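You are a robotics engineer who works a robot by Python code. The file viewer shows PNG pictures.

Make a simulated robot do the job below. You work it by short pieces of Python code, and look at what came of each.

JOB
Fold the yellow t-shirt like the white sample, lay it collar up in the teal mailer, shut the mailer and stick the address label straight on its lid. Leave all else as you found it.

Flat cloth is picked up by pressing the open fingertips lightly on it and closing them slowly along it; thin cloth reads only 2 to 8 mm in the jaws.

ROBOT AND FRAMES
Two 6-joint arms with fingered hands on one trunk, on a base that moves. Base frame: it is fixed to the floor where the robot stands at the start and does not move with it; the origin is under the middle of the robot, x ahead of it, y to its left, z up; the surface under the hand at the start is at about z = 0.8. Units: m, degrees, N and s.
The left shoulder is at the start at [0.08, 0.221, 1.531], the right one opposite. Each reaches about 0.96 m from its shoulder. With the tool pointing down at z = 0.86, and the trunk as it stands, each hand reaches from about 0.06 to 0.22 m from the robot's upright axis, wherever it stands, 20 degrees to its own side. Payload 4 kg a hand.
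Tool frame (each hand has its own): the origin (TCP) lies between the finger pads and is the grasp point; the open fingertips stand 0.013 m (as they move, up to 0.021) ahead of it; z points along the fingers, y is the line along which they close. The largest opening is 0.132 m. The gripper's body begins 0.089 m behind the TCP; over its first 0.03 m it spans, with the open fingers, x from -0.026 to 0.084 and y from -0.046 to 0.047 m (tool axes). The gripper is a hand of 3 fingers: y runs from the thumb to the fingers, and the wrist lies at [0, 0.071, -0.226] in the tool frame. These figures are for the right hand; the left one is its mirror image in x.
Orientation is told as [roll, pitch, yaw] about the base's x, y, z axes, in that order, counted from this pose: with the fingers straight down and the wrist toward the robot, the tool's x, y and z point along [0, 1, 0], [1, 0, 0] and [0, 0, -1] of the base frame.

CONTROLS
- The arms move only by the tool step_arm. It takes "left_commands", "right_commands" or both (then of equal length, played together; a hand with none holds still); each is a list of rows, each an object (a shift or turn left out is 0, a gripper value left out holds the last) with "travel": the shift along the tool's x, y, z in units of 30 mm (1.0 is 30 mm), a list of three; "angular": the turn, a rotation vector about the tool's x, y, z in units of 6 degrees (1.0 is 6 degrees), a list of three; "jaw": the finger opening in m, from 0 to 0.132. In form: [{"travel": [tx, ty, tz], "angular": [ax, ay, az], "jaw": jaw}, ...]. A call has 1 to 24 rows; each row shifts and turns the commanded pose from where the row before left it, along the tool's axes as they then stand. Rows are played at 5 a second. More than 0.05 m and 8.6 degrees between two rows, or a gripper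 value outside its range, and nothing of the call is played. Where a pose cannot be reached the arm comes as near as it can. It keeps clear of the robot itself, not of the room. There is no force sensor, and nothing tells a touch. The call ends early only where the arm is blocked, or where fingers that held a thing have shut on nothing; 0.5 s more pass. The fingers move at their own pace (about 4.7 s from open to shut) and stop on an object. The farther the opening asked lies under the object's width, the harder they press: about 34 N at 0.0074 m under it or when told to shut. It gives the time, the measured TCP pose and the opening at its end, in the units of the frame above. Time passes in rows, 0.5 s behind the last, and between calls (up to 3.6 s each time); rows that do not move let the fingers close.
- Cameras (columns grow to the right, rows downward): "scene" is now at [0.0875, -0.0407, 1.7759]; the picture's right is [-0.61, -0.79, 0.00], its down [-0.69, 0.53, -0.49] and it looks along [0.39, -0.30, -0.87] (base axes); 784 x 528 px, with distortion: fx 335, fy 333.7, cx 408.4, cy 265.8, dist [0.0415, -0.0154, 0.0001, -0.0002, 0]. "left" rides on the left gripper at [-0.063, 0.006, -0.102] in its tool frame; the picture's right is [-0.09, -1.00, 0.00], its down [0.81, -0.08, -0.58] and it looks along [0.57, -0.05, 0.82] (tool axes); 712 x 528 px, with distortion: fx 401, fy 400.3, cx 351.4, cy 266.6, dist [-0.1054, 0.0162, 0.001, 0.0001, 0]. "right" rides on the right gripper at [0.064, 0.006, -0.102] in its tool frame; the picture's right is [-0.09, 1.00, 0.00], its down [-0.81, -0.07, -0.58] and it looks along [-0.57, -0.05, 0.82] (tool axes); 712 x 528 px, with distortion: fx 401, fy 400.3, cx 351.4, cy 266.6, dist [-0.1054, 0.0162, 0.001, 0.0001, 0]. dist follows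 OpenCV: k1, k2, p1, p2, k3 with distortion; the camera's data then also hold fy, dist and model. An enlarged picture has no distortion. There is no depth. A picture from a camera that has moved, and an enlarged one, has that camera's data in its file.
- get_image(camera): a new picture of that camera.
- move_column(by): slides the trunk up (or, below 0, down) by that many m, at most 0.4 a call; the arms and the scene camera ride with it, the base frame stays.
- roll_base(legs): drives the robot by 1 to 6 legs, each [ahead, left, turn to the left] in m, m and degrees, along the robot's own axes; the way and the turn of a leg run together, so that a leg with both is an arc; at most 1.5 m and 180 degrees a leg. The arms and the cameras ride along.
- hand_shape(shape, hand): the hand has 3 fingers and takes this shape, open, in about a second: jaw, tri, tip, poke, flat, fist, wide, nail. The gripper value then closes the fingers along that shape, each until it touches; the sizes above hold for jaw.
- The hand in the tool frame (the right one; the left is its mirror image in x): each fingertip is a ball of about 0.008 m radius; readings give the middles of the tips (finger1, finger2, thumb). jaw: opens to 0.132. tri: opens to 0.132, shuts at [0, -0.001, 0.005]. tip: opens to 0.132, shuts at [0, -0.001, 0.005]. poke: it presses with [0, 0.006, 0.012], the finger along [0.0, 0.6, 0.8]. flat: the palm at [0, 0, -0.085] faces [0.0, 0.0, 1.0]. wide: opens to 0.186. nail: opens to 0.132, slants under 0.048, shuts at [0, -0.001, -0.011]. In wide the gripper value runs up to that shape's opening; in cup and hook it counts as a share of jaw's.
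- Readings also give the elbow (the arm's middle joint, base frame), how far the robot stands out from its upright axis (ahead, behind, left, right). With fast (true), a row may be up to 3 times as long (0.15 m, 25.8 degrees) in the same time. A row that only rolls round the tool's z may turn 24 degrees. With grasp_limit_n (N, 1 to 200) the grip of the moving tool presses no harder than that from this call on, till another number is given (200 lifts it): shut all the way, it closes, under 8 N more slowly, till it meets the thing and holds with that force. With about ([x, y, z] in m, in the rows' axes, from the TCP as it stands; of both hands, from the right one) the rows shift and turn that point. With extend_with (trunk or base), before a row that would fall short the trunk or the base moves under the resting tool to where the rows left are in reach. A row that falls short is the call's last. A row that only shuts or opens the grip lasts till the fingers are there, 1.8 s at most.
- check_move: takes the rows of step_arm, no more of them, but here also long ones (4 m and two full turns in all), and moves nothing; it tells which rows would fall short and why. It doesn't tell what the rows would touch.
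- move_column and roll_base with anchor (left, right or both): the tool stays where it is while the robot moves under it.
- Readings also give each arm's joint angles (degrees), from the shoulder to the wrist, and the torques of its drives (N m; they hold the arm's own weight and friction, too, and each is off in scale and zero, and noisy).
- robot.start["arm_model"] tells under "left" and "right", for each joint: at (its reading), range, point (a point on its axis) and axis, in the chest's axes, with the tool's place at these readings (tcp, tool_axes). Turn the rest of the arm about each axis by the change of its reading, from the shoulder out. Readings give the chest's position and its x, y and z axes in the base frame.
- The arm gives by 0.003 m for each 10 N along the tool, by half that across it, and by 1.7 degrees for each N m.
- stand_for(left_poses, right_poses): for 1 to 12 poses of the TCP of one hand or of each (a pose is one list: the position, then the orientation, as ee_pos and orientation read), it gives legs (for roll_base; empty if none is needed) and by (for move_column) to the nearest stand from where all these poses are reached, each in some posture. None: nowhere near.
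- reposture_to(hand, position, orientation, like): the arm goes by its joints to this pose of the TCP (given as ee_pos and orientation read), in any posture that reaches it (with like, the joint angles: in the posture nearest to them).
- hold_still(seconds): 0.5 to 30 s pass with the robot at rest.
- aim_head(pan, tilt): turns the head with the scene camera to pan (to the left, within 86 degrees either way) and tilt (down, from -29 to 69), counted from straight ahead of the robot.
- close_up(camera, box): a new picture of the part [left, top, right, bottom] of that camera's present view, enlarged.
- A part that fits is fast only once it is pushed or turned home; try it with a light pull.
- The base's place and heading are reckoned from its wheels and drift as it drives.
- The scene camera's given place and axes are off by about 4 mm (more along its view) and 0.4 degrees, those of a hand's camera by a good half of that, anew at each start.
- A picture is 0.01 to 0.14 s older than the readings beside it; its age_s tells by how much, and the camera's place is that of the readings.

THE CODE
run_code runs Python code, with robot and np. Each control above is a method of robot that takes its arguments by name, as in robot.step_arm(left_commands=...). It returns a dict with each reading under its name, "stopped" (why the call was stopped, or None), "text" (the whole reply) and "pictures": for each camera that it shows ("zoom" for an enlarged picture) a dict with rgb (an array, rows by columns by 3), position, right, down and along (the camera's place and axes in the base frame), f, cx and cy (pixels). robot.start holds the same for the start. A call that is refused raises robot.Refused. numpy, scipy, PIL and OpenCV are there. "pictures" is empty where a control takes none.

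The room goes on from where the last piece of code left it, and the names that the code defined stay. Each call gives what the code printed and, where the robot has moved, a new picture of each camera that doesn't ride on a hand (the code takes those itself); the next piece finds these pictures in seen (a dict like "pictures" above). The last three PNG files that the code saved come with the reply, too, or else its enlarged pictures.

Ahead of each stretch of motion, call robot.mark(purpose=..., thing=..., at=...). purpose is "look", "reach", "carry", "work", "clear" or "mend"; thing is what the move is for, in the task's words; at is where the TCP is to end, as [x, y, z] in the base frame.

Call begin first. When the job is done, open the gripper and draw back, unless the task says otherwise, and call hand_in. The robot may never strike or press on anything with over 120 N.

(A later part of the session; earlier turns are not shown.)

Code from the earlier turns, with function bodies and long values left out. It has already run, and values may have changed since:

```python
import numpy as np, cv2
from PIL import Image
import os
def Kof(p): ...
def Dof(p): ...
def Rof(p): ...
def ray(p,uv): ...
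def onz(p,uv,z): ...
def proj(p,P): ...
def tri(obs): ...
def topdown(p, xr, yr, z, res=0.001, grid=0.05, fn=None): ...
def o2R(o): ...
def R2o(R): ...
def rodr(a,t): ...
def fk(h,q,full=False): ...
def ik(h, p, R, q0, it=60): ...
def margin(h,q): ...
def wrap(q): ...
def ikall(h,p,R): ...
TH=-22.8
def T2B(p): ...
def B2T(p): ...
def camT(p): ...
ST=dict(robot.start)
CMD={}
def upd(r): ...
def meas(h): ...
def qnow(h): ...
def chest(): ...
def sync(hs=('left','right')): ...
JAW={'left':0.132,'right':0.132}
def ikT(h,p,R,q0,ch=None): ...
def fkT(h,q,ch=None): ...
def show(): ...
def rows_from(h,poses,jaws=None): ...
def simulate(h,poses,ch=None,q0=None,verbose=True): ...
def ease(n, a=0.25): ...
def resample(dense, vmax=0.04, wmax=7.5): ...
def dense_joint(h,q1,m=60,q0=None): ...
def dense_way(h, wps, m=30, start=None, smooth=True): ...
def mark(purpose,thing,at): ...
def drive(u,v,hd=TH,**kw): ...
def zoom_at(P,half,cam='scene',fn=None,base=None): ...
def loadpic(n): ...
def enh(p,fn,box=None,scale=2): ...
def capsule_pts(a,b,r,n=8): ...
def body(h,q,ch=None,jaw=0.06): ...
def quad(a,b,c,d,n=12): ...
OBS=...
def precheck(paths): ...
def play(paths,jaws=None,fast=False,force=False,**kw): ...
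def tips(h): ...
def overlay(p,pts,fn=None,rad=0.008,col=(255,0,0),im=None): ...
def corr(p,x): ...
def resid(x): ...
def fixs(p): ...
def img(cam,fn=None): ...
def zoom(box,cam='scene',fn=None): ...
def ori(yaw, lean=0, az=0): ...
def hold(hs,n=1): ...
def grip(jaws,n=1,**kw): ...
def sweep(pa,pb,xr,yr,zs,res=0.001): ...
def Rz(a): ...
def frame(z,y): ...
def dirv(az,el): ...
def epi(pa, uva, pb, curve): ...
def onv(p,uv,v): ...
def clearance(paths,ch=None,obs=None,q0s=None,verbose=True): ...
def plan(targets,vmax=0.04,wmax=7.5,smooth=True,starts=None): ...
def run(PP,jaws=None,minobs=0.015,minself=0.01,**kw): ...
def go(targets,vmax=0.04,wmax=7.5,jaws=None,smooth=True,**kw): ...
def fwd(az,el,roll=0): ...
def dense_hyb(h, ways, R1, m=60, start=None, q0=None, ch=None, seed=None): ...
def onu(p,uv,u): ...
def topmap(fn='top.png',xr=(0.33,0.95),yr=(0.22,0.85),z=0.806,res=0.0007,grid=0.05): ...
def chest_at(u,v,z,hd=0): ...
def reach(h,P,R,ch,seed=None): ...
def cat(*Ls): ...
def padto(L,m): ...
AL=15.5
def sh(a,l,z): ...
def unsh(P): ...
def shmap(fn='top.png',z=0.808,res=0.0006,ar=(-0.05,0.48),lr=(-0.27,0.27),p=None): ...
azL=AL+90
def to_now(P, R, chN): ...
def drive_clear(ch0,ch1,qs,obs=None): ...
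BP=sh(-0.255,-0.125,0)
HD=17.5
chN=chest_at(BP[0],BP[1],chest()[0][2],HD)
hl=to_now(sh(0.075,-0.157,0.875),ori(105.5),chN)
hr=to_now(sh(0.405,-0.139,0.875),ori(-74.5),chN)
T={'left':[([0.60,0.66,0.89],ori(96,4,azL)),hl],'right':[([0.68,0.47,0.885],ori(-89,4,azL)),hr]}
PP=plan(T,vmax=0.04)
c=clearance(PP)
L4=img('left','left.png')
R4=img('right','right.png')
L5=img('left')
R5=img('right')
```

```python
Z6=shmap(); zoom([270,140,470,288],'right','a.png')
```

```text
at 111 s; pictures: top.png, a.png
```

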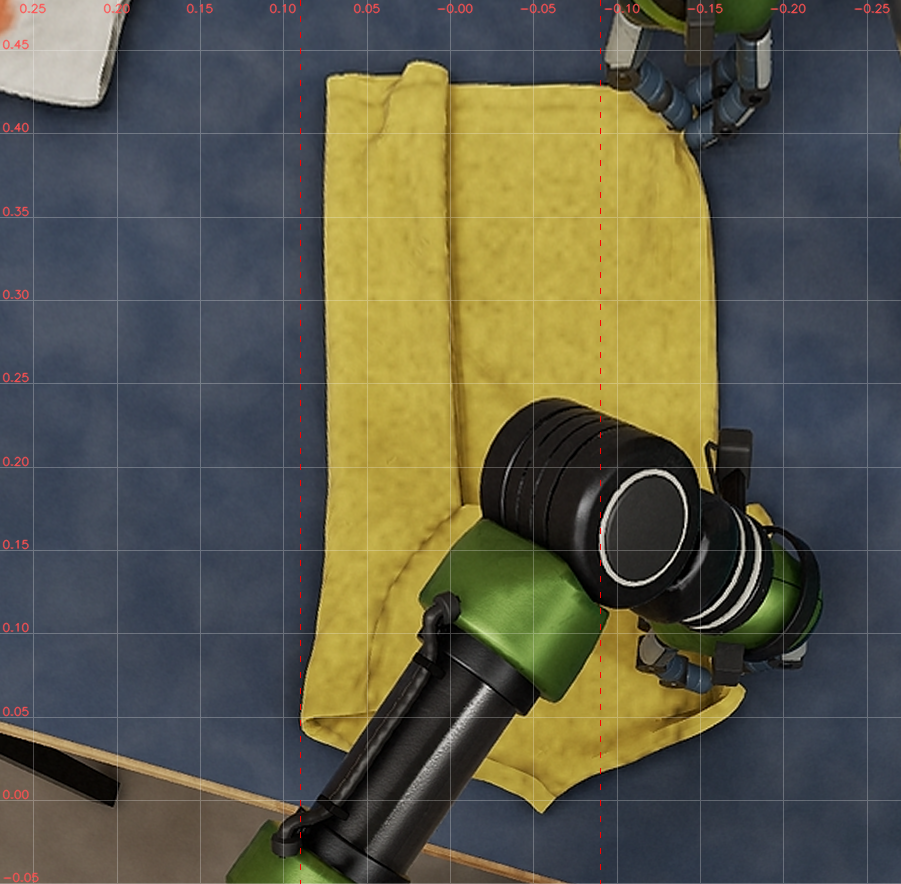

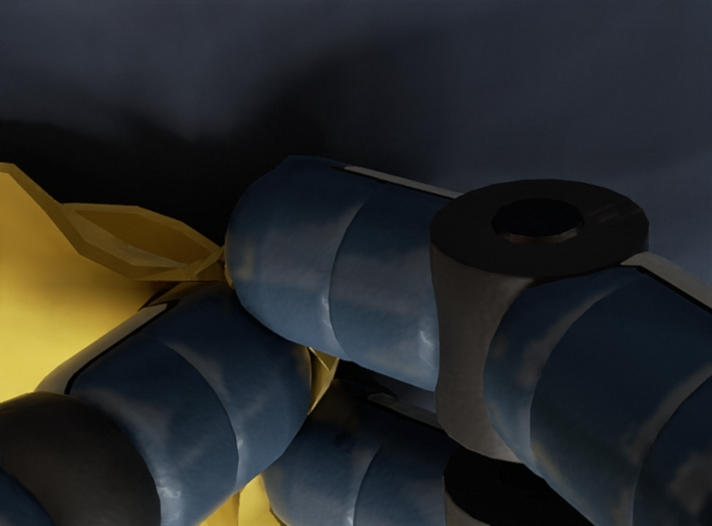

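```python
azR=AL-90
T={'left':[(sh(0.08,-0.15,0.845),ori(101)),(sh(0.08,-0.102,0.873),ori(103,5,azR)),(sh(0.08,-0.06,0.86),ori(105,16,azR)),(sh(0.08,-0.043,0.834),ori(105,26,azR))],
   'right':[(sh(0.408,-0.137,0.835),ori(-74.5)),(sh(0.408,-0.105,0.855),ori(-74.5,4,azR)),(sh(0.408,-0.078,0.846),ori(-74.5,12,azR)),(sh(0.408,-0.066,0.828),ori(-74.5,18,azR))]}
PP=plan(T,vmax=0.016,wmax=5)
mark('work','yellow t-shirt',sh(0.08,-0.043,0.834))
r=run(PP); show()
Z6=shmap(); L4=img('left','left.png'); R4=img('right','right.png')
```

```text
left n 13 margin 22.2 ikerr 0.0000 qend [  2. -17. 104.  66. -93.  85.] maxdq 5.9
right n 13 margin 8.8 ikerr 0.0249 qend [-24.  55.  11.  23. -58. 105.] maxdq 12.0
clear obs 0.070 @2  self 0.099 @2
CHECK: right hand would fall short: row 12, 13 (row 12: the arm is stretched; short by 0.009 m and 2.0 degrees; the last pose is in reach with the trunk moved by -0.05 m; with extend_with the robot looks for a place from which the rows are in reach)
left fingertips at the last pose, as now bent (base frame): [[0.628, 0.265, 0.826], [0.604, 0.267, 0.824], [0.614, 0.255, 0.831]]
right fingertips at the last pose, as now bent (base frame): [[0.949, 0.189, 0.825], [0.925, 0.191, 0.824], [0.938, 0.2, 0.823]]
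Traceback (most recent call last):
  File "code72", line 7, in <module>
    r=run(PP); show()
  File "code43", line 21, in run
    return play(PP,jaws=jaws,**kw)
  File "code18", line 20, in play
    if not precheck(paths) and not force: raise RuntimeError('path not in reach')
                                          ^^^^^^^^^^^^^^^^^^^^^^^^^^^^^^^^^^^^^^^
RuntimeError: path not in reach
at 111 s; pictures: scene
```

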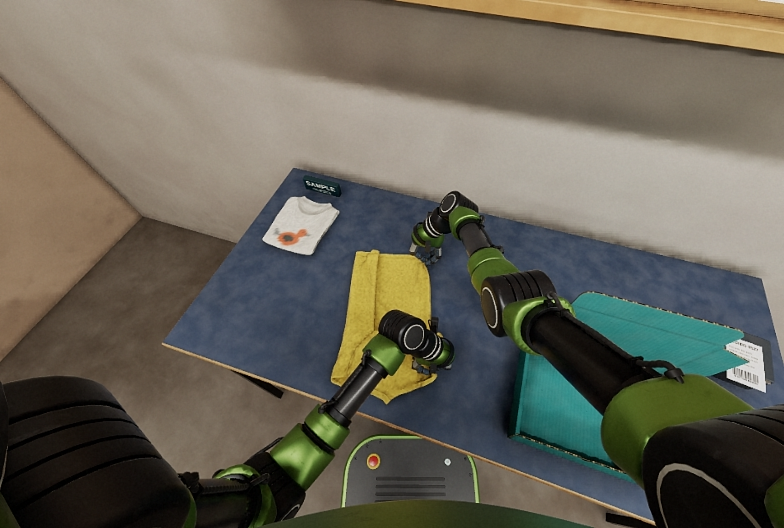

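```python
azQ=AL-45
T['right']=[(sh(0.408,-0.137,0.835),ori(-74.5)),(sh(0.408,-0.105,0.855),ori(-74.5,6,azQ)),(sh(0.408,-0.078,0.846),ori(-74.5,15,azQ)),(sh(0.408,-0.066,0.829),ori(-74.5,24,azQ))]
PP=plan(T,vmax=0.016,wmax=5)
r=run(PP); show()
Z6=shmap(); L4=img('left','left.png'); R4=img('right','right.png')
```

```text
left n 13 margin 22.2 ikerr 0.0000 qend [  2. -17. 104.  66. -93.  85.] maxdq 5.9
right n 13 margin 31.9 ikerr 0.0000 qend [-26.  35.  46.  16. -58. 106.] maxdq 4.2
clear obs 0.070 @2  self 0.095 @3
left [0.4667 0.4777 0.8346] [ -0.4  25.7 104.8] gap 0.0 q [  1.3 -17.6 104.9  65.5 -92.2  85.5] err [ 0.7 -1.9  0.6]
right [0.7889 0.5431 0.8293] [ 17.4 -16.4 -77.1] gap 0.0 q [-25.9  33.6  48.9  16.2 -58.7 106.5] err [ 0.7 -1.9  0.3]
t 113.7 chest [0.166 0.314 1.431] stopped None
at 114 s; pictures: scene, top.png, left.png, right.png
```

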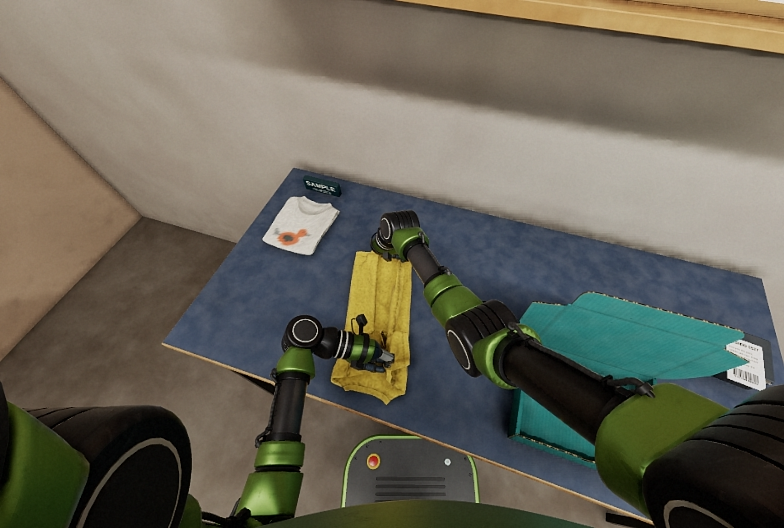

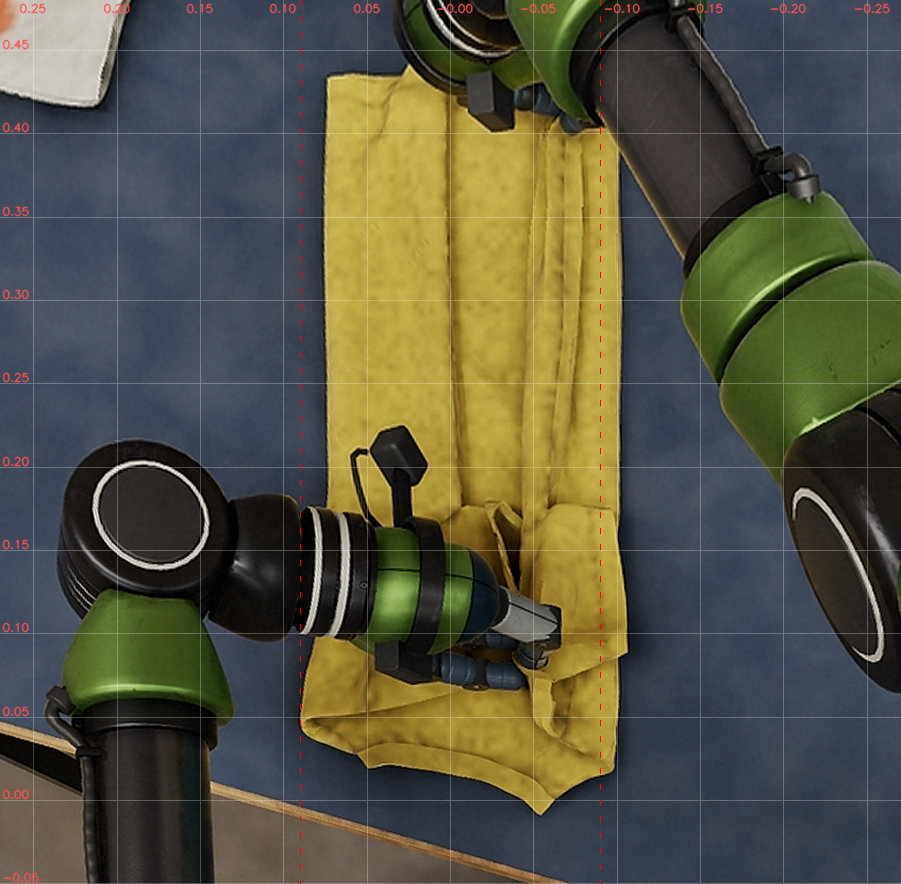

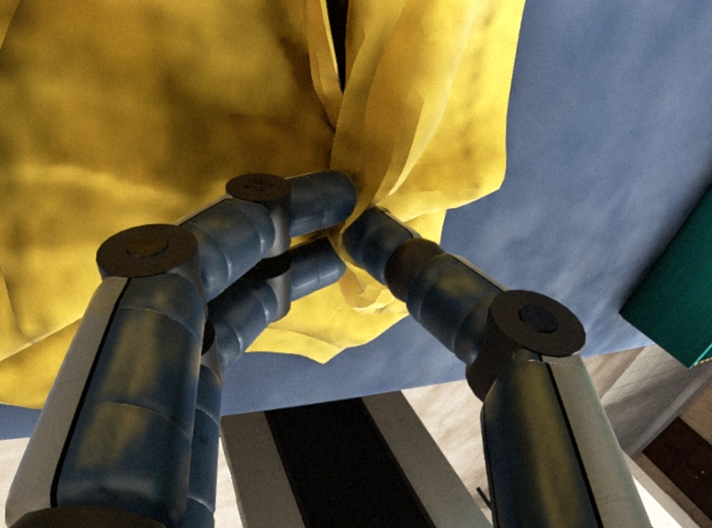

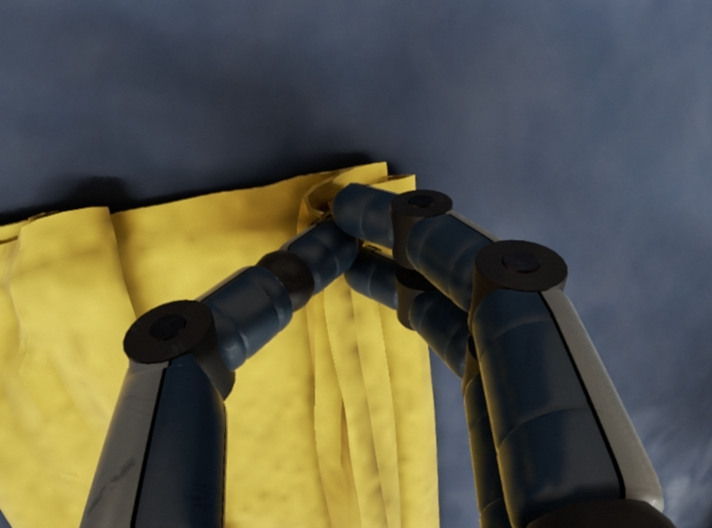

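```python
T={'left':[(sh(0.08,-0.035,0.855),ori(105,20,azR)),(sh(0.10,-0.095,0.885),ori(103,0,azR))],
   'right':[(sh(0.405,-0.038,0.832),ori(-74.5,24,azQ)),(sh(0.41,-0.06,0.885),ori(-85,10,azQ))]}
PP=plan(T,vmax=0.02,wmax=7); PP={h:[CMD[h]]*3+PP[h] for h in PP}
mark('clear','yellow t-shirt',sh(0.10,-0.095,0.885))
r=run(PP,jaws={'left':0.026,'right':0.018}); show()
Z6=shmap(); L4=img('left','left.png'); R4=img('right','right.png')
```

```text
left n 10 margin 21.6 ikerr 0.0000 qend [-26. -10. 115.  37. -89. 116.] maxdq 7.2
right n 10 margin 40.0 ikerr 0.0000 qend [-22.  35.  56.  26. -66. 116.] maxdq 3.9
clear obs 0.115 @9  self 0.055 @9
left [0.4995 0.4325 0.8848] [ 1.000e-01 -3.000e-01  1.032e+02] gap 0.0273 q [-26.4 -10.  115.8  36.3 -88.7 116.8] err [ 0.4 -2.4 -0.2]
right [0.7895 0.5488 0.8854] [  8.4  -5.5 -85.6] gap 0.0188 q [-21.9  34.   58.1  25.8 -67.2 116.6] err [ 1.  -2.6  0.4]
t 116.8 chest [0.167 0.314 1.431] stopped None
at 117 s; pictures: scene, top.png, left.png, right.png
```

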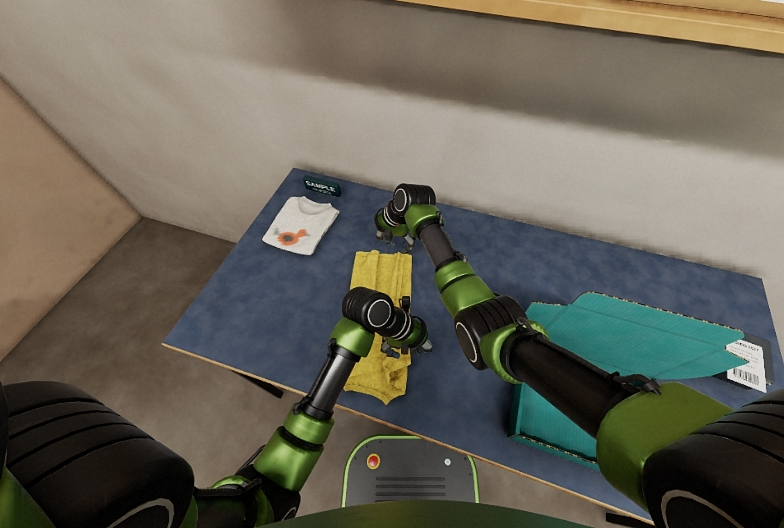

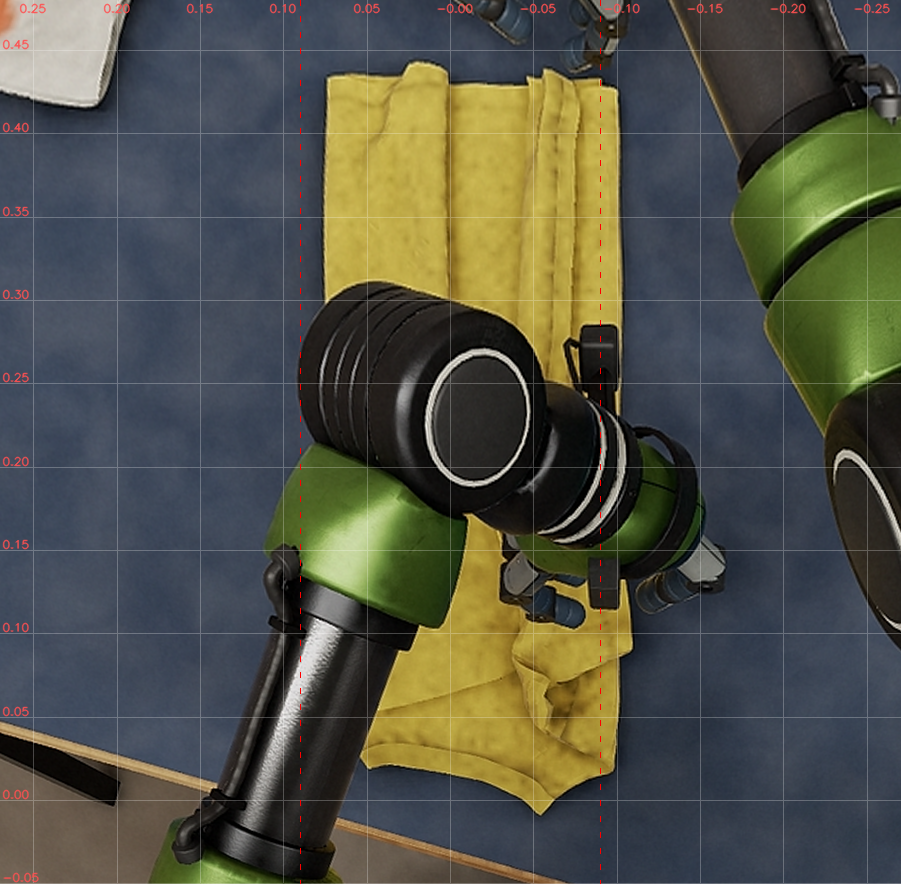

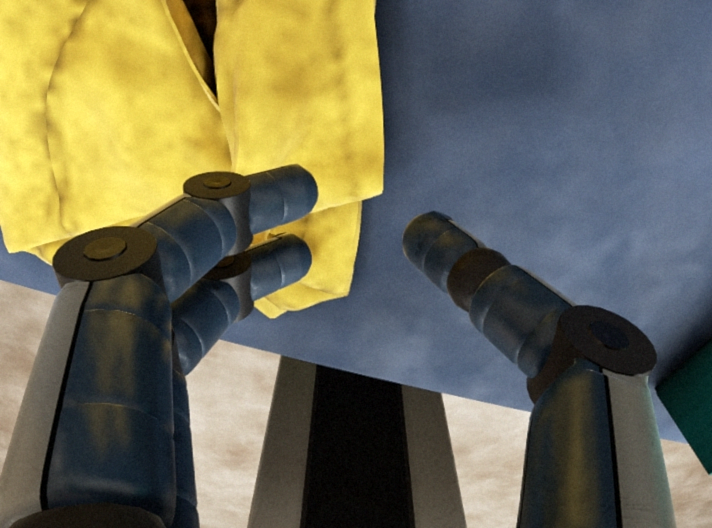

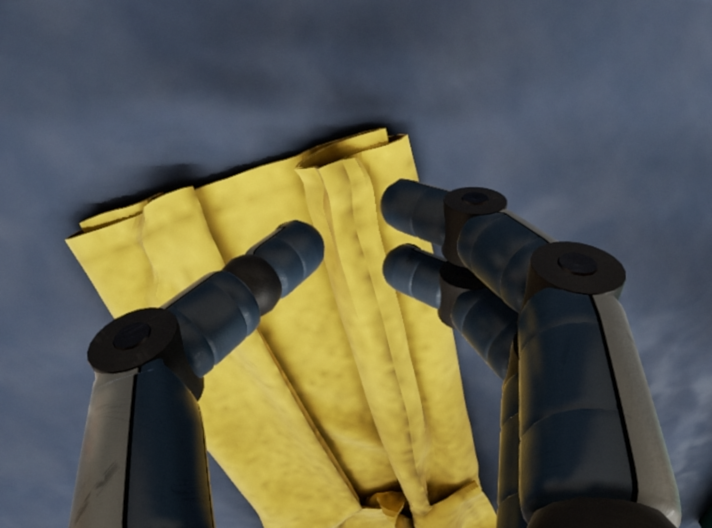

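```python
Zs=zoom_at(sh(0.09,-0.08,0.82),0.07,fn='a.png'); ZLs=zoom([200,100,440,330],'left','b.png')
```

```text
at 117 s; pictures: a.png, b.png
```

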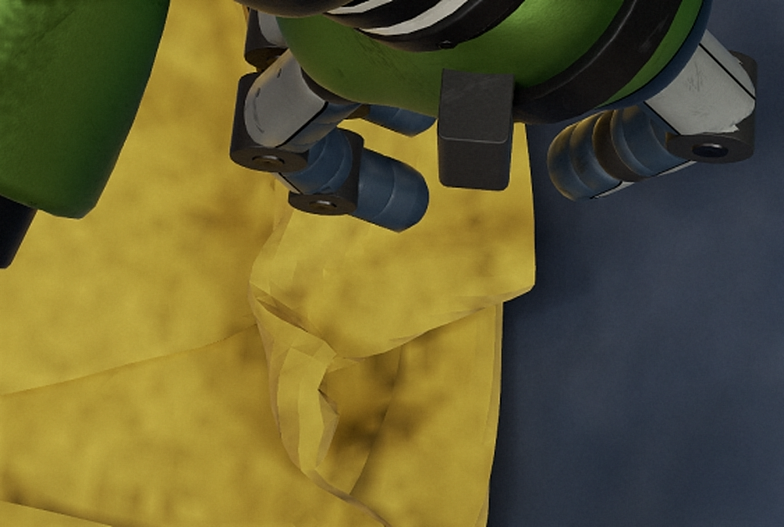

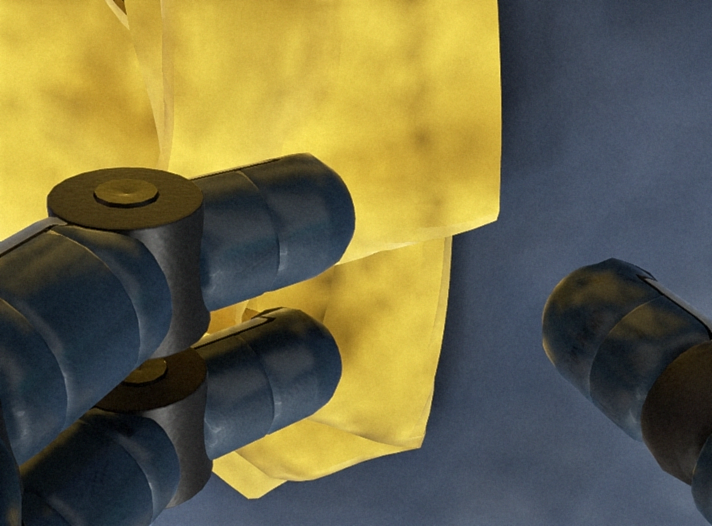

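```python
X,res=tri([(Zs,(534,288)),(ZLs,(498,219))]);print(X,unsh(X),res)
X2,res=tri([(Z6,proj(Z6,sh(0.018,-0.098,0.808))[0]),(ZLs,(422,447))]);print(X2,unsh(X2),res)
X2,res=tri([(Z6,proj(Z6,sh(-0.008,-0.054,0.808))[0]),(ZLs,(255,498))]);print(X2,unsh(X2),res)
```

```text
[0.49044774 0.41639683 0.81950436] [ 0.087 -0.11 ] [array([ 4. , -0.5]), array([-4.9,  0.4])]
[0.42085957 0.40942448 0.80936131] [ 0.018 -0.099] [array([ 0.6, -0. ]), array([-2.,  0.])]
[0.38468724 0.44587652 0.80404771] [-0.007 -0.054] [array([0.1, 0. ]), array([-0.2, -0. ])]
at 117 s; pictures: none, as the robot has not moved
```

```python
mark('reach','yellow t-shirt',sh(0.107,-0.104,0.8255))
r=go({'left':[(sh(0.107,-0.107,0.845),ori(105,8,azL)),(sh(0.107,-0.106,0.8255),ori(105,12,azL))]},vmax=0.018,jaws={'left':0.03})
L4=img('left')
r=grip({'left':0.0},2,grasp_limit_n=15); print(ST['left_fingertips'])
L5=img('left')
mark('work','yellow t-shirt',sh(0.105,-0.08,0.858))
r=go({'left':[(sh(0.106,-0.098,0.845),ori(105,8,azL)),(sh(0.105,-0.08,0.858),ori(105,2,azL))]},vmax=0.015); show()
L6=img('left'); Zs=zoom_at(sh(0.09,-0.06,0.82),0.1)
def sheet(ims,fn,cols=2):
    ims=[cv2.resize(np.ascontiguousarray(i['rgb'] if isinstance(i,dict) else i),(712,528)) for i in ims]
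    while len(ims)%cols: ims.append(np.zeros_like(ims[0]))
    Image.fromarray(np.vstack([np.hstack(ims[i:i+cols]) for i in range(0,len(ims),cols)])).save(fn)
sheet([L4,L5,L6,Zs],'a.png')
```

```text
left n 5 margin 27.1 ikerr 0.0000 qend [-34.  -6. 103.  24. -83. 122.] maxdq 3.4
clear obs 0.188 @4  self 0.034 @4
[[-0.0115, 0.0039, 0.0056], [0.0124, 0.0051, 0.0065], [0.0001, -0.005, 0.0057]]
left n 4 margin 28.8 ikerr 0.0000 qend [-24. -10. 112.  35. -86. 114.] maxdq 4.1
clear obs 0.192 @0  self 0.038 @0
left [0.501  0.4484 0.8583] [ -0.2  -2.2 105. ] gap 0.0 q [-24.9 -10.6 112.2  34.5 -85.8 114.6] err [ 1.  -2.2  0.3]
right [0.7896 0.5491 0.8852] [  8.4  -5.6 -85.5] gap 0.0188 q [-21.9  34.1  57.9  25.7 -67.1 116.6] err [ 1.1 -2.3  0.2]
t 121.8 chest [0.167 0.314 1.431] stopped None
at 122 s; pictures: scene, a.png
```

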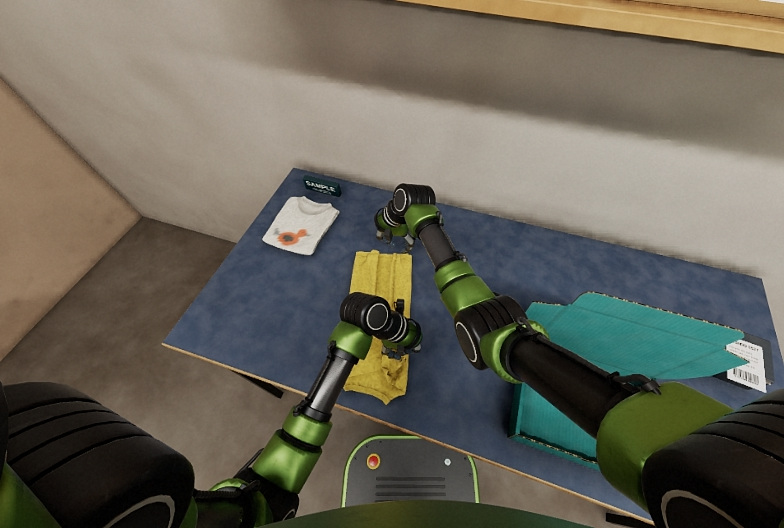

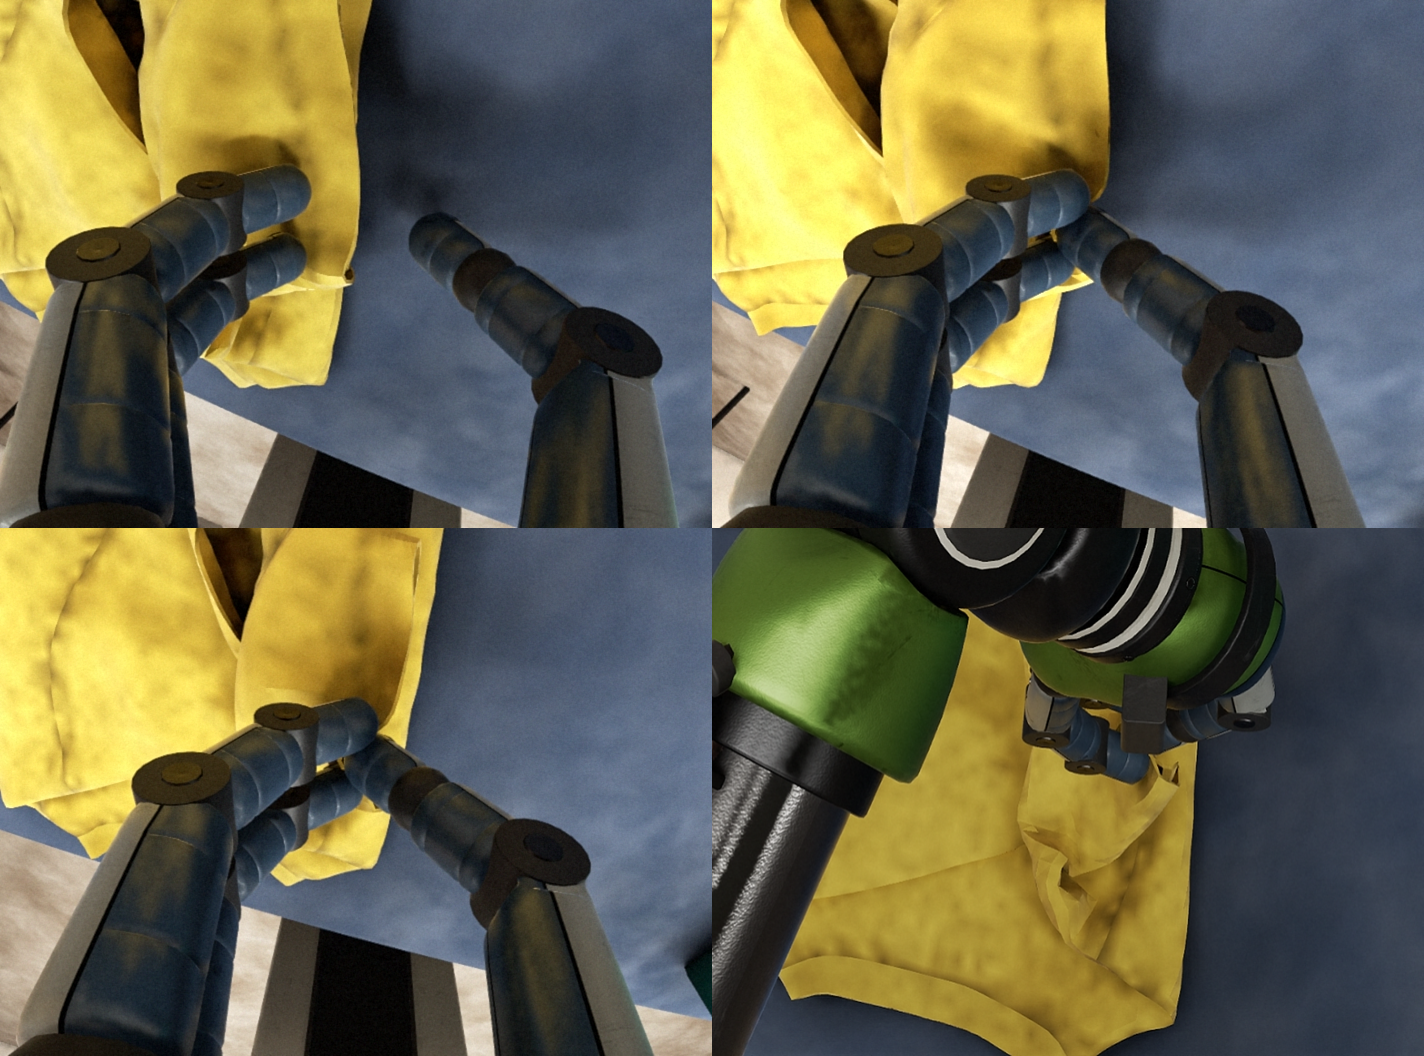

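```python
mark('work','yellow t-shirt',sh(0.09,0.008,0.836))
r=go({'left':[(sh(0.098,-0.035,0.868),ori(103,10,azR)),(sh(0.09,0.008,0.836),ori(100,28,azR))]},vmax=0.018); show()
L4=img('left'); Z6=shmap()
sheet([L4],'a.png',1)
```

```text
left n 7 margin 8.8 ikerr 0.0000 qend [  13.  -13.  100.   66. -106.   77.] maxdq 7.7
clear obs 0.240 @0  self 0.082 @0
left [0.4629 0.5297 0.8361] [-3.1 27.7 99.2] gap 0.0 q [  12.6  -13.8  101.1   65.9 -105.8   77.2] err [ 0.9 -1.7  0.1]
right [0.7895 0.5494 0.8853] [  8.4  -5.6 -85.5] gap 0.0188 q [-21.9  34.1  58.   25.7 -67.1 116.6] err [ 1.  -2.   0.3]
t 123.8 chest [0.166 0.314 1.431] stopped None
at 124 s; pictures: scene, top.png, a.png
```

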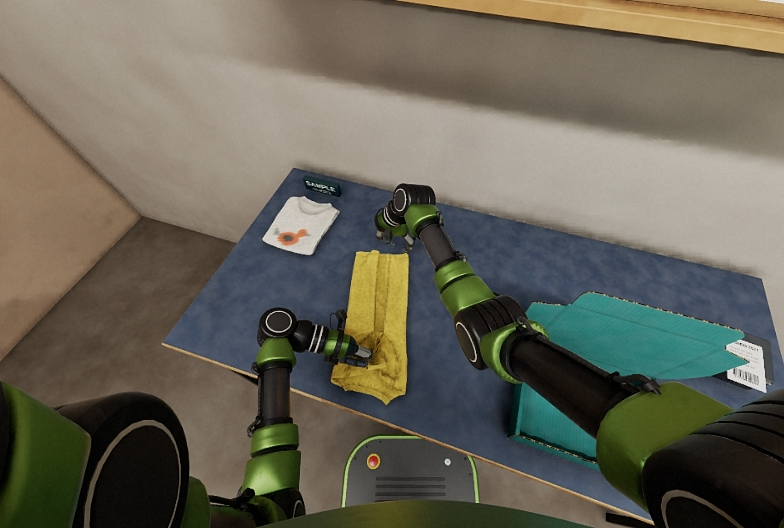

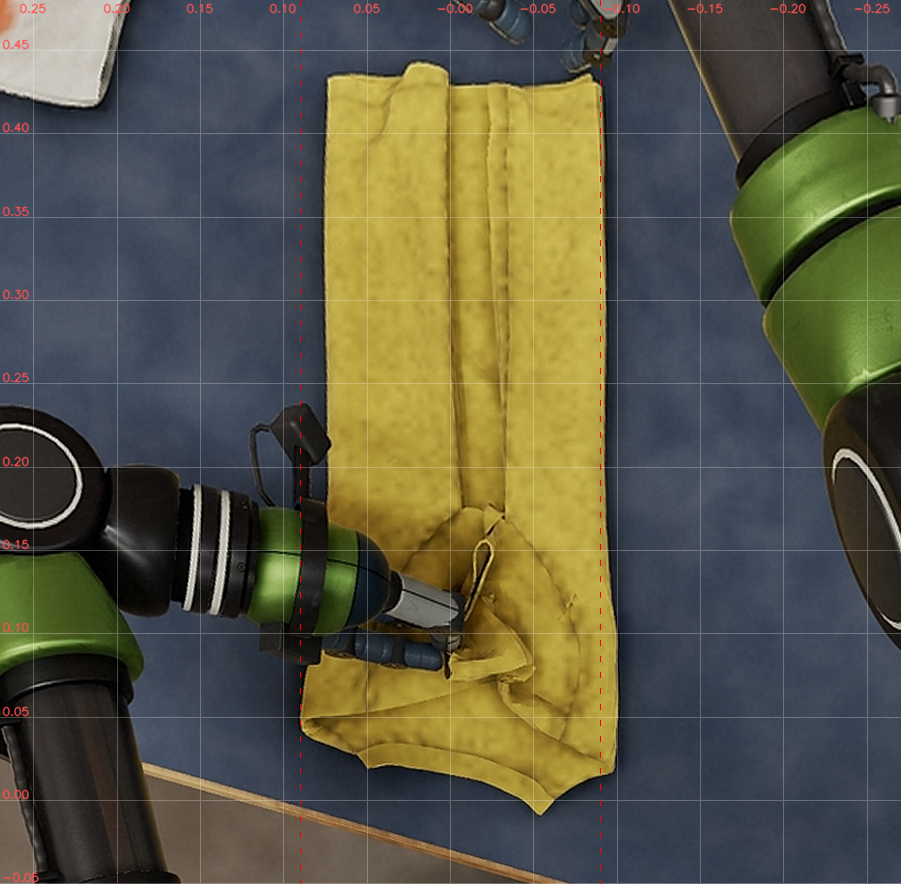

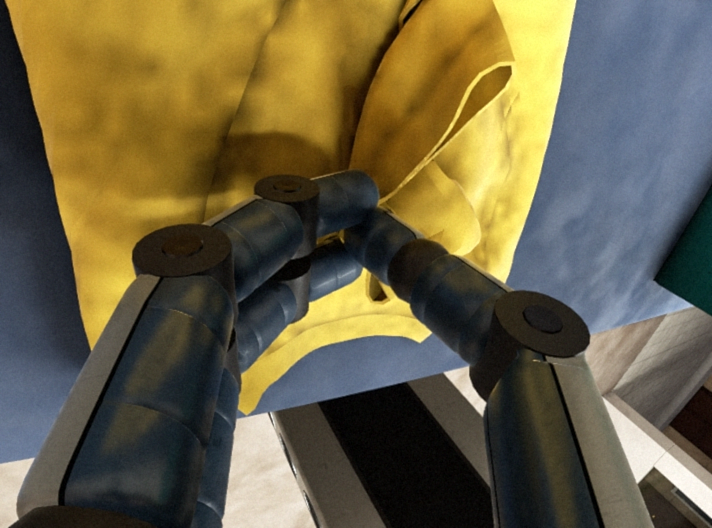

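```python
mark('work','yellow t-shirt',sh(0.112,0.026,0.833))
r=go({'left':[(sh(0.112,0.026,0.833),ori(104,28,azR))]},vmax=0.012)
PP=plan({'left':[(sh(0.125,0.06,0.836),ori(104,26,azR)),(sh(0.16,0.075,0.885),ori(110,8,azR))]},vmax=0.02); PP={h:[CMD[h]]*3+PP[h] for h in PP}
mark('clear','yellow t-shirt',sh(0.16,0.075,0.885))
r=run(PP,jaws={'left':0.018}); show()
L4=img('left','left.png'); Z6=shmap()
```

```text
left n 3 margin 8.9 ikerr 0.0000 qend [  15.  -10.   97.   66. -106.   79.] maxdq 1.3
clear obs 0.345 @0  self 0.189 @2
left n 10 margin 6.2 ikerr 0.0000 qend [  10.   -5.  109.   50. -106.   96.] maxdq 4.8
clear obs 0.355 @0  self 0.152 @9
left [0.5123 0.6125 0.8862] [  0.4   7.8 110.3] gap 0.0171 q [  10.1   -5.6  109.8   49.5 -105.1   96. ] err [ 0.7 -2.2  1.2]
right [0.7889 0.549  0.8852] [  8.4  -5.6 -85.5] gap 0.0188 q [-21.9  33.9  58.2  25.7 -67.2 116.7] err [ 0.4 -2.4  0.2]
t 128.2 chest [0.167 0.315 1.431] stopped None
at 128 s; pictures: scene, left.png, top.png
```

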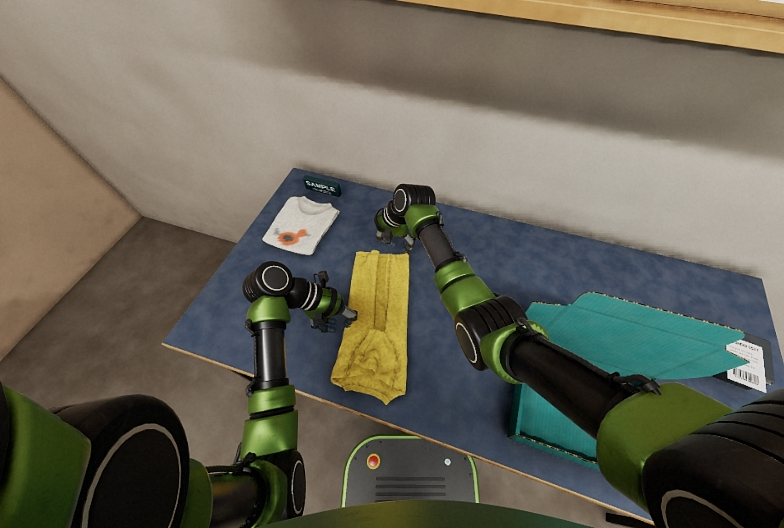

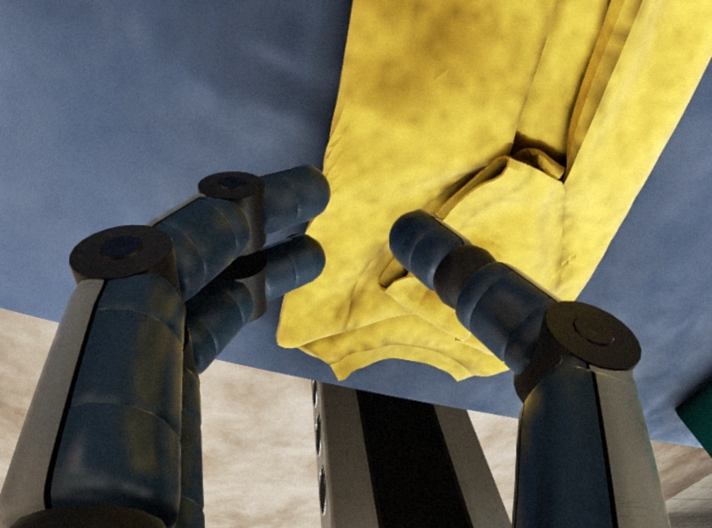

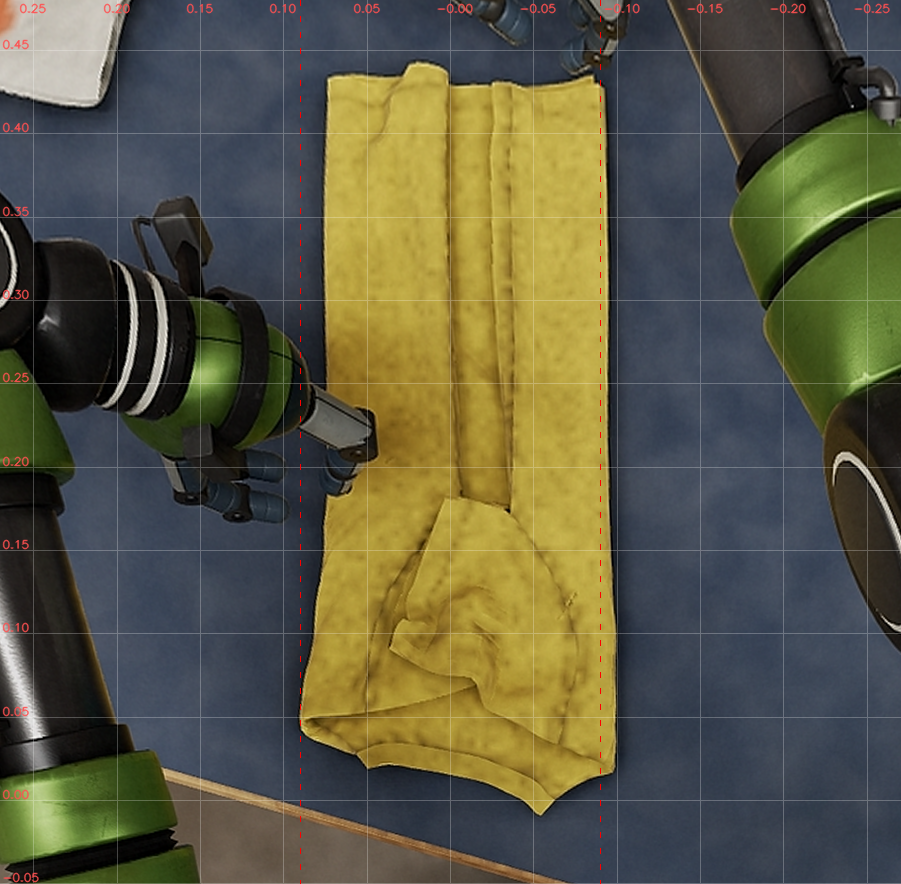

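```python
BP=sh(-0.25,-0.008,0);HD=AL
chN=chest_at(BP[0],BP[1],chest()[0][2],HD)
BP2=sh(-0.385,-0.008,0);chN2=chest_at(BP2[0],BP2[1],chest()[0][2],HD)
for nm,ch,a,z,yw,ln in(('pick',chN,0.423,0.815,150,0),('up',chN,0.29,0.95,145,5),('up2',chN2,0.155,0.95,145,5),('end',chN2,0.04,0.835,140,25),('end',chN2,0.04,0.835,150,25),('repick',chN2,0.035,0.815,140,0),('repick',chN2,0.035,0.815,150,0)):
    qs={}
    for h,l,s in(('left',0.047,1),('right',-0.063,-1)):
        q,m=reach(h,sh(a,l,z),ori(AL+s*yw,ln,AL),ch,np.array([-15,10,80,15,-50,150.]));qs[h]=q
    B={h:body(h,qs[h],ch,0.03) for h in qs}
    print(nm,np.round(q),round(m),'self %.3f'%(np.linalg.norm(B['left'][0][:,None]-B['right'][0][None],axis=2)-B['left'][1][:,None]-B['right'][1][None]).min())
```

```text
pick [-13.  28.  54.  15. -45. 156.] 16 self 0.020
up [-18.   6. 109.  10. -72. 162.] 10 self 0.020
up2 [-18.   6. 109.  10. -72. 162.] 10 self 0.020
end [-30. -22. 110.  -4. -27. 166.] 6 self 0.020
end [-33. -22. 109. -24. -27. 194.] -22 self 0.020
repick [-22. -11. 105.  14. -56. 158.] 14 self 0.020
repick [-25. -11. 105.   4. -54. 173.] -1 self 0.020
at 128 s; pictures: none, as the robot has not moved
```

```python
mark('reach','yellow t-shirt',sh(0.421,-0.063,0.85))
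r=drive(BP[0],BP[1],TH+HD,anchor='both'); show()
T={'left':[(sh(0.33,0.075,0.89),ori(AL+125)),(sh(0.423,0.05,0.85),ori(AL+148))],'right':[(sh(0.415,-0.07,0.875),ori(AL-128)),(sh(0.42,-0.065,0.85),ori(AL-148))]}
r=go(T,vmax=0.04,jaws={'left':0.036,'right':0.036}); show()
Z6=shmap(); L4=img('left','left.png'); R4=img('right','right.png')
```

```text
base [0.1366 0.4317 0.    ] -7.0 None
left [0.5132 0.6142 0.8858] [  0.8   8.  110. ] gap 0.0171 q [ -7.4  -8.1 112.1  46.8 -91.3 108.6] err [0. 0. 0.]
right [0.7897 0.5512 0.8856] [  8.3  -5.5 -85.4] gap 0.0188 q [-12.8  27.2  69.3  29.2 -76.3 108.4] err [0. 0. 0.]
t 131.4 chest [0.142 0.43  1.431] stopped None
left n 9 margin 15.5 ikerr 0.0000 qend [-14.  27.  62.  15. -52. 157.] maxdq 8.6
right n 9 margin 16.1 ikerr 0.0000 qend [-13.  26.  64.  15. -53. 156.] maxdq 7.1
clear obs 0.141 @4  self 0.025 @8
left [0.771  0.6605 0.8498] [ 2.000e-01 -1.000e-01  1.634e+02] gap 0.0348 q [-13.8  26.6  63.8  14.8 -52.8 156.7] err [-0.7 -0.4 -0.2]
right [0.7996 0.5485 0.8511] [  -0.2    0.  -132.4] gap 0.0365 q [-12.9  25.6  65.6  15.3 -53.7 156. ] err [ 0.1 -0.7  1.1]
t 134.5 chest [0.143 0.431 1.431] stopped None
at 134 s; pictures: scene, top.png, left.png, right.png
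```

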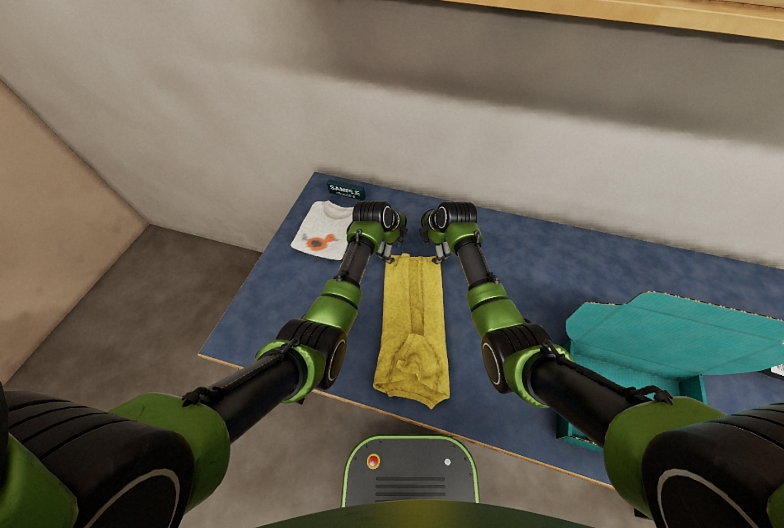

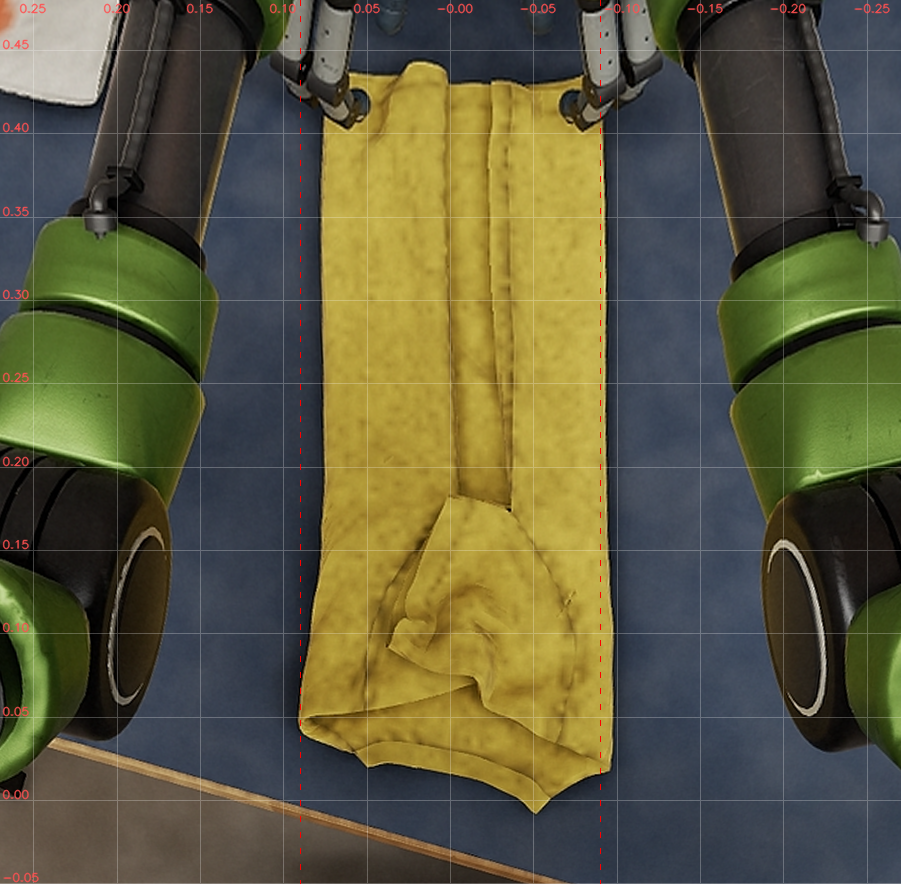

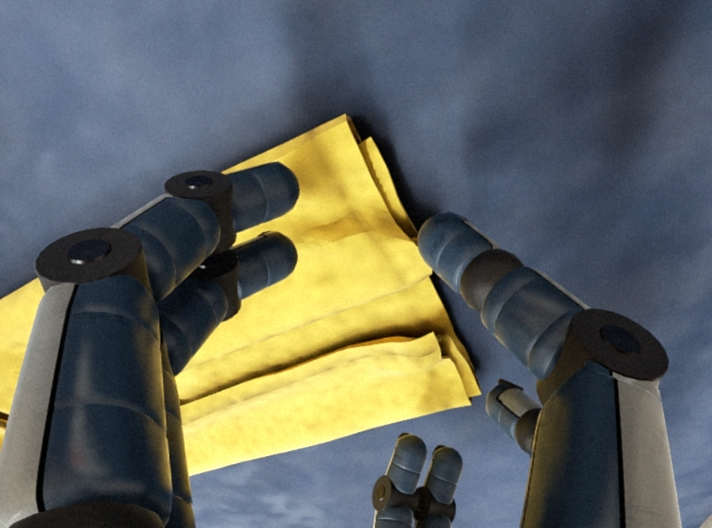

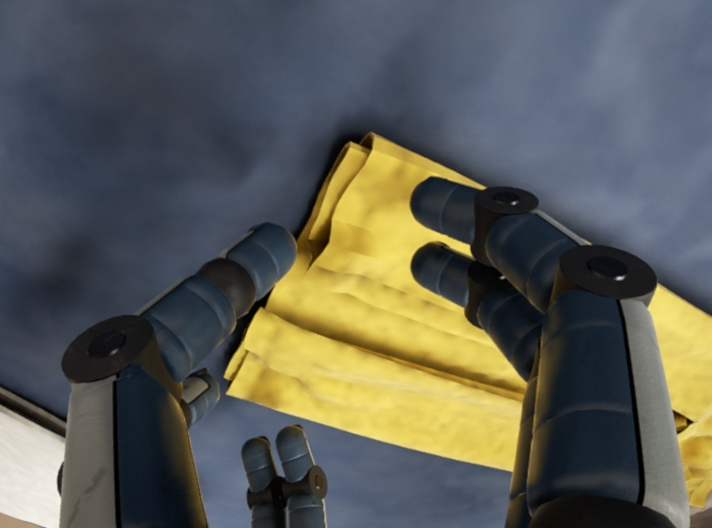

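```python
print([unsh(x) for x in onz(L4,[(347,115),(371,138),(415,236),(432,275)],0.809)],[unsh(x) for x in onz(R4,[(371,132),(348,143),(300,232),(262,308)],0.809)])
mark('reach','yellow t-shirt',sh(0.419,-0.063,0.8145))
r=go({'left':[(sh(0.424,0.048,0.8145),None)],'right':[(sh(0.419,-0.062,0.8145),None)]},vmax=0.014,jaws={'left':0.042,'right':0.042}); show()
L4=img('left'); R4=img('right')
r=grip({'left':0.0,'right':0.0},2,grasp_limit_n=15); print(ST['left_fingertips'],ST['left_finger_gap'],ST['right_fingertips'],ST['right_finger_gap'])
L5=img('left'); R5=img('right'); sheet([L4,R4,L5,R5],'a.png'); Z6=shmap()
```

```text
[array([0.433, 0.076]), array([0.437, 0.065]), array([0.436, 0.019]), array([ 0.435, -0.003])] [array([ 0.424, -0.089]), array([ 0.43 , -0.081]), array([ 0.431, -0.039]), array([0.431, 0.008])]
left n 3 margin 16.0 ikerr 0.0000 qend [-14.  29.  54.  16. -45. 154.] maxdq 3.3
right n 3 margin 16.6 ikerr 0.0000 qend [-13.  27.  56.  16. -46. 154.] maxdq 3.0
clear obs 0.151 @0  self 0.020 @2
left [0.772  0.6582 0.8176] [  0.2  -0.2 163.4] gap 0.0412 q [-14.1  28.3  55.6  16.1 -46.6 154.7] err [-1.2 -1.   3.1]
right [0.7978 0.5509 0.8174] [-1.000e-01 -1.000e-01 -1.323e+02] gap 0.0423 q [-13.2  26.8  57.8  16.5 -47.4 154. ] err [ 0.1 -0.9  2.9]
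t 135.5 chest [0.142 0.43  1.431] stopped None
[[-0.0109, 0.0074, 0.0056], [0.0124, 0.0094, 0.0035], [-0.0002, -0.0045, 0.0048]] 0.0 [[0.0124, 0.0083, 0.0066], [-0.0124, 0.0103, 0.0055], [-0.0004, -0.0069, 0.0044]] 0.0
at 138 s; pictures: scene, a.png, top.png
```

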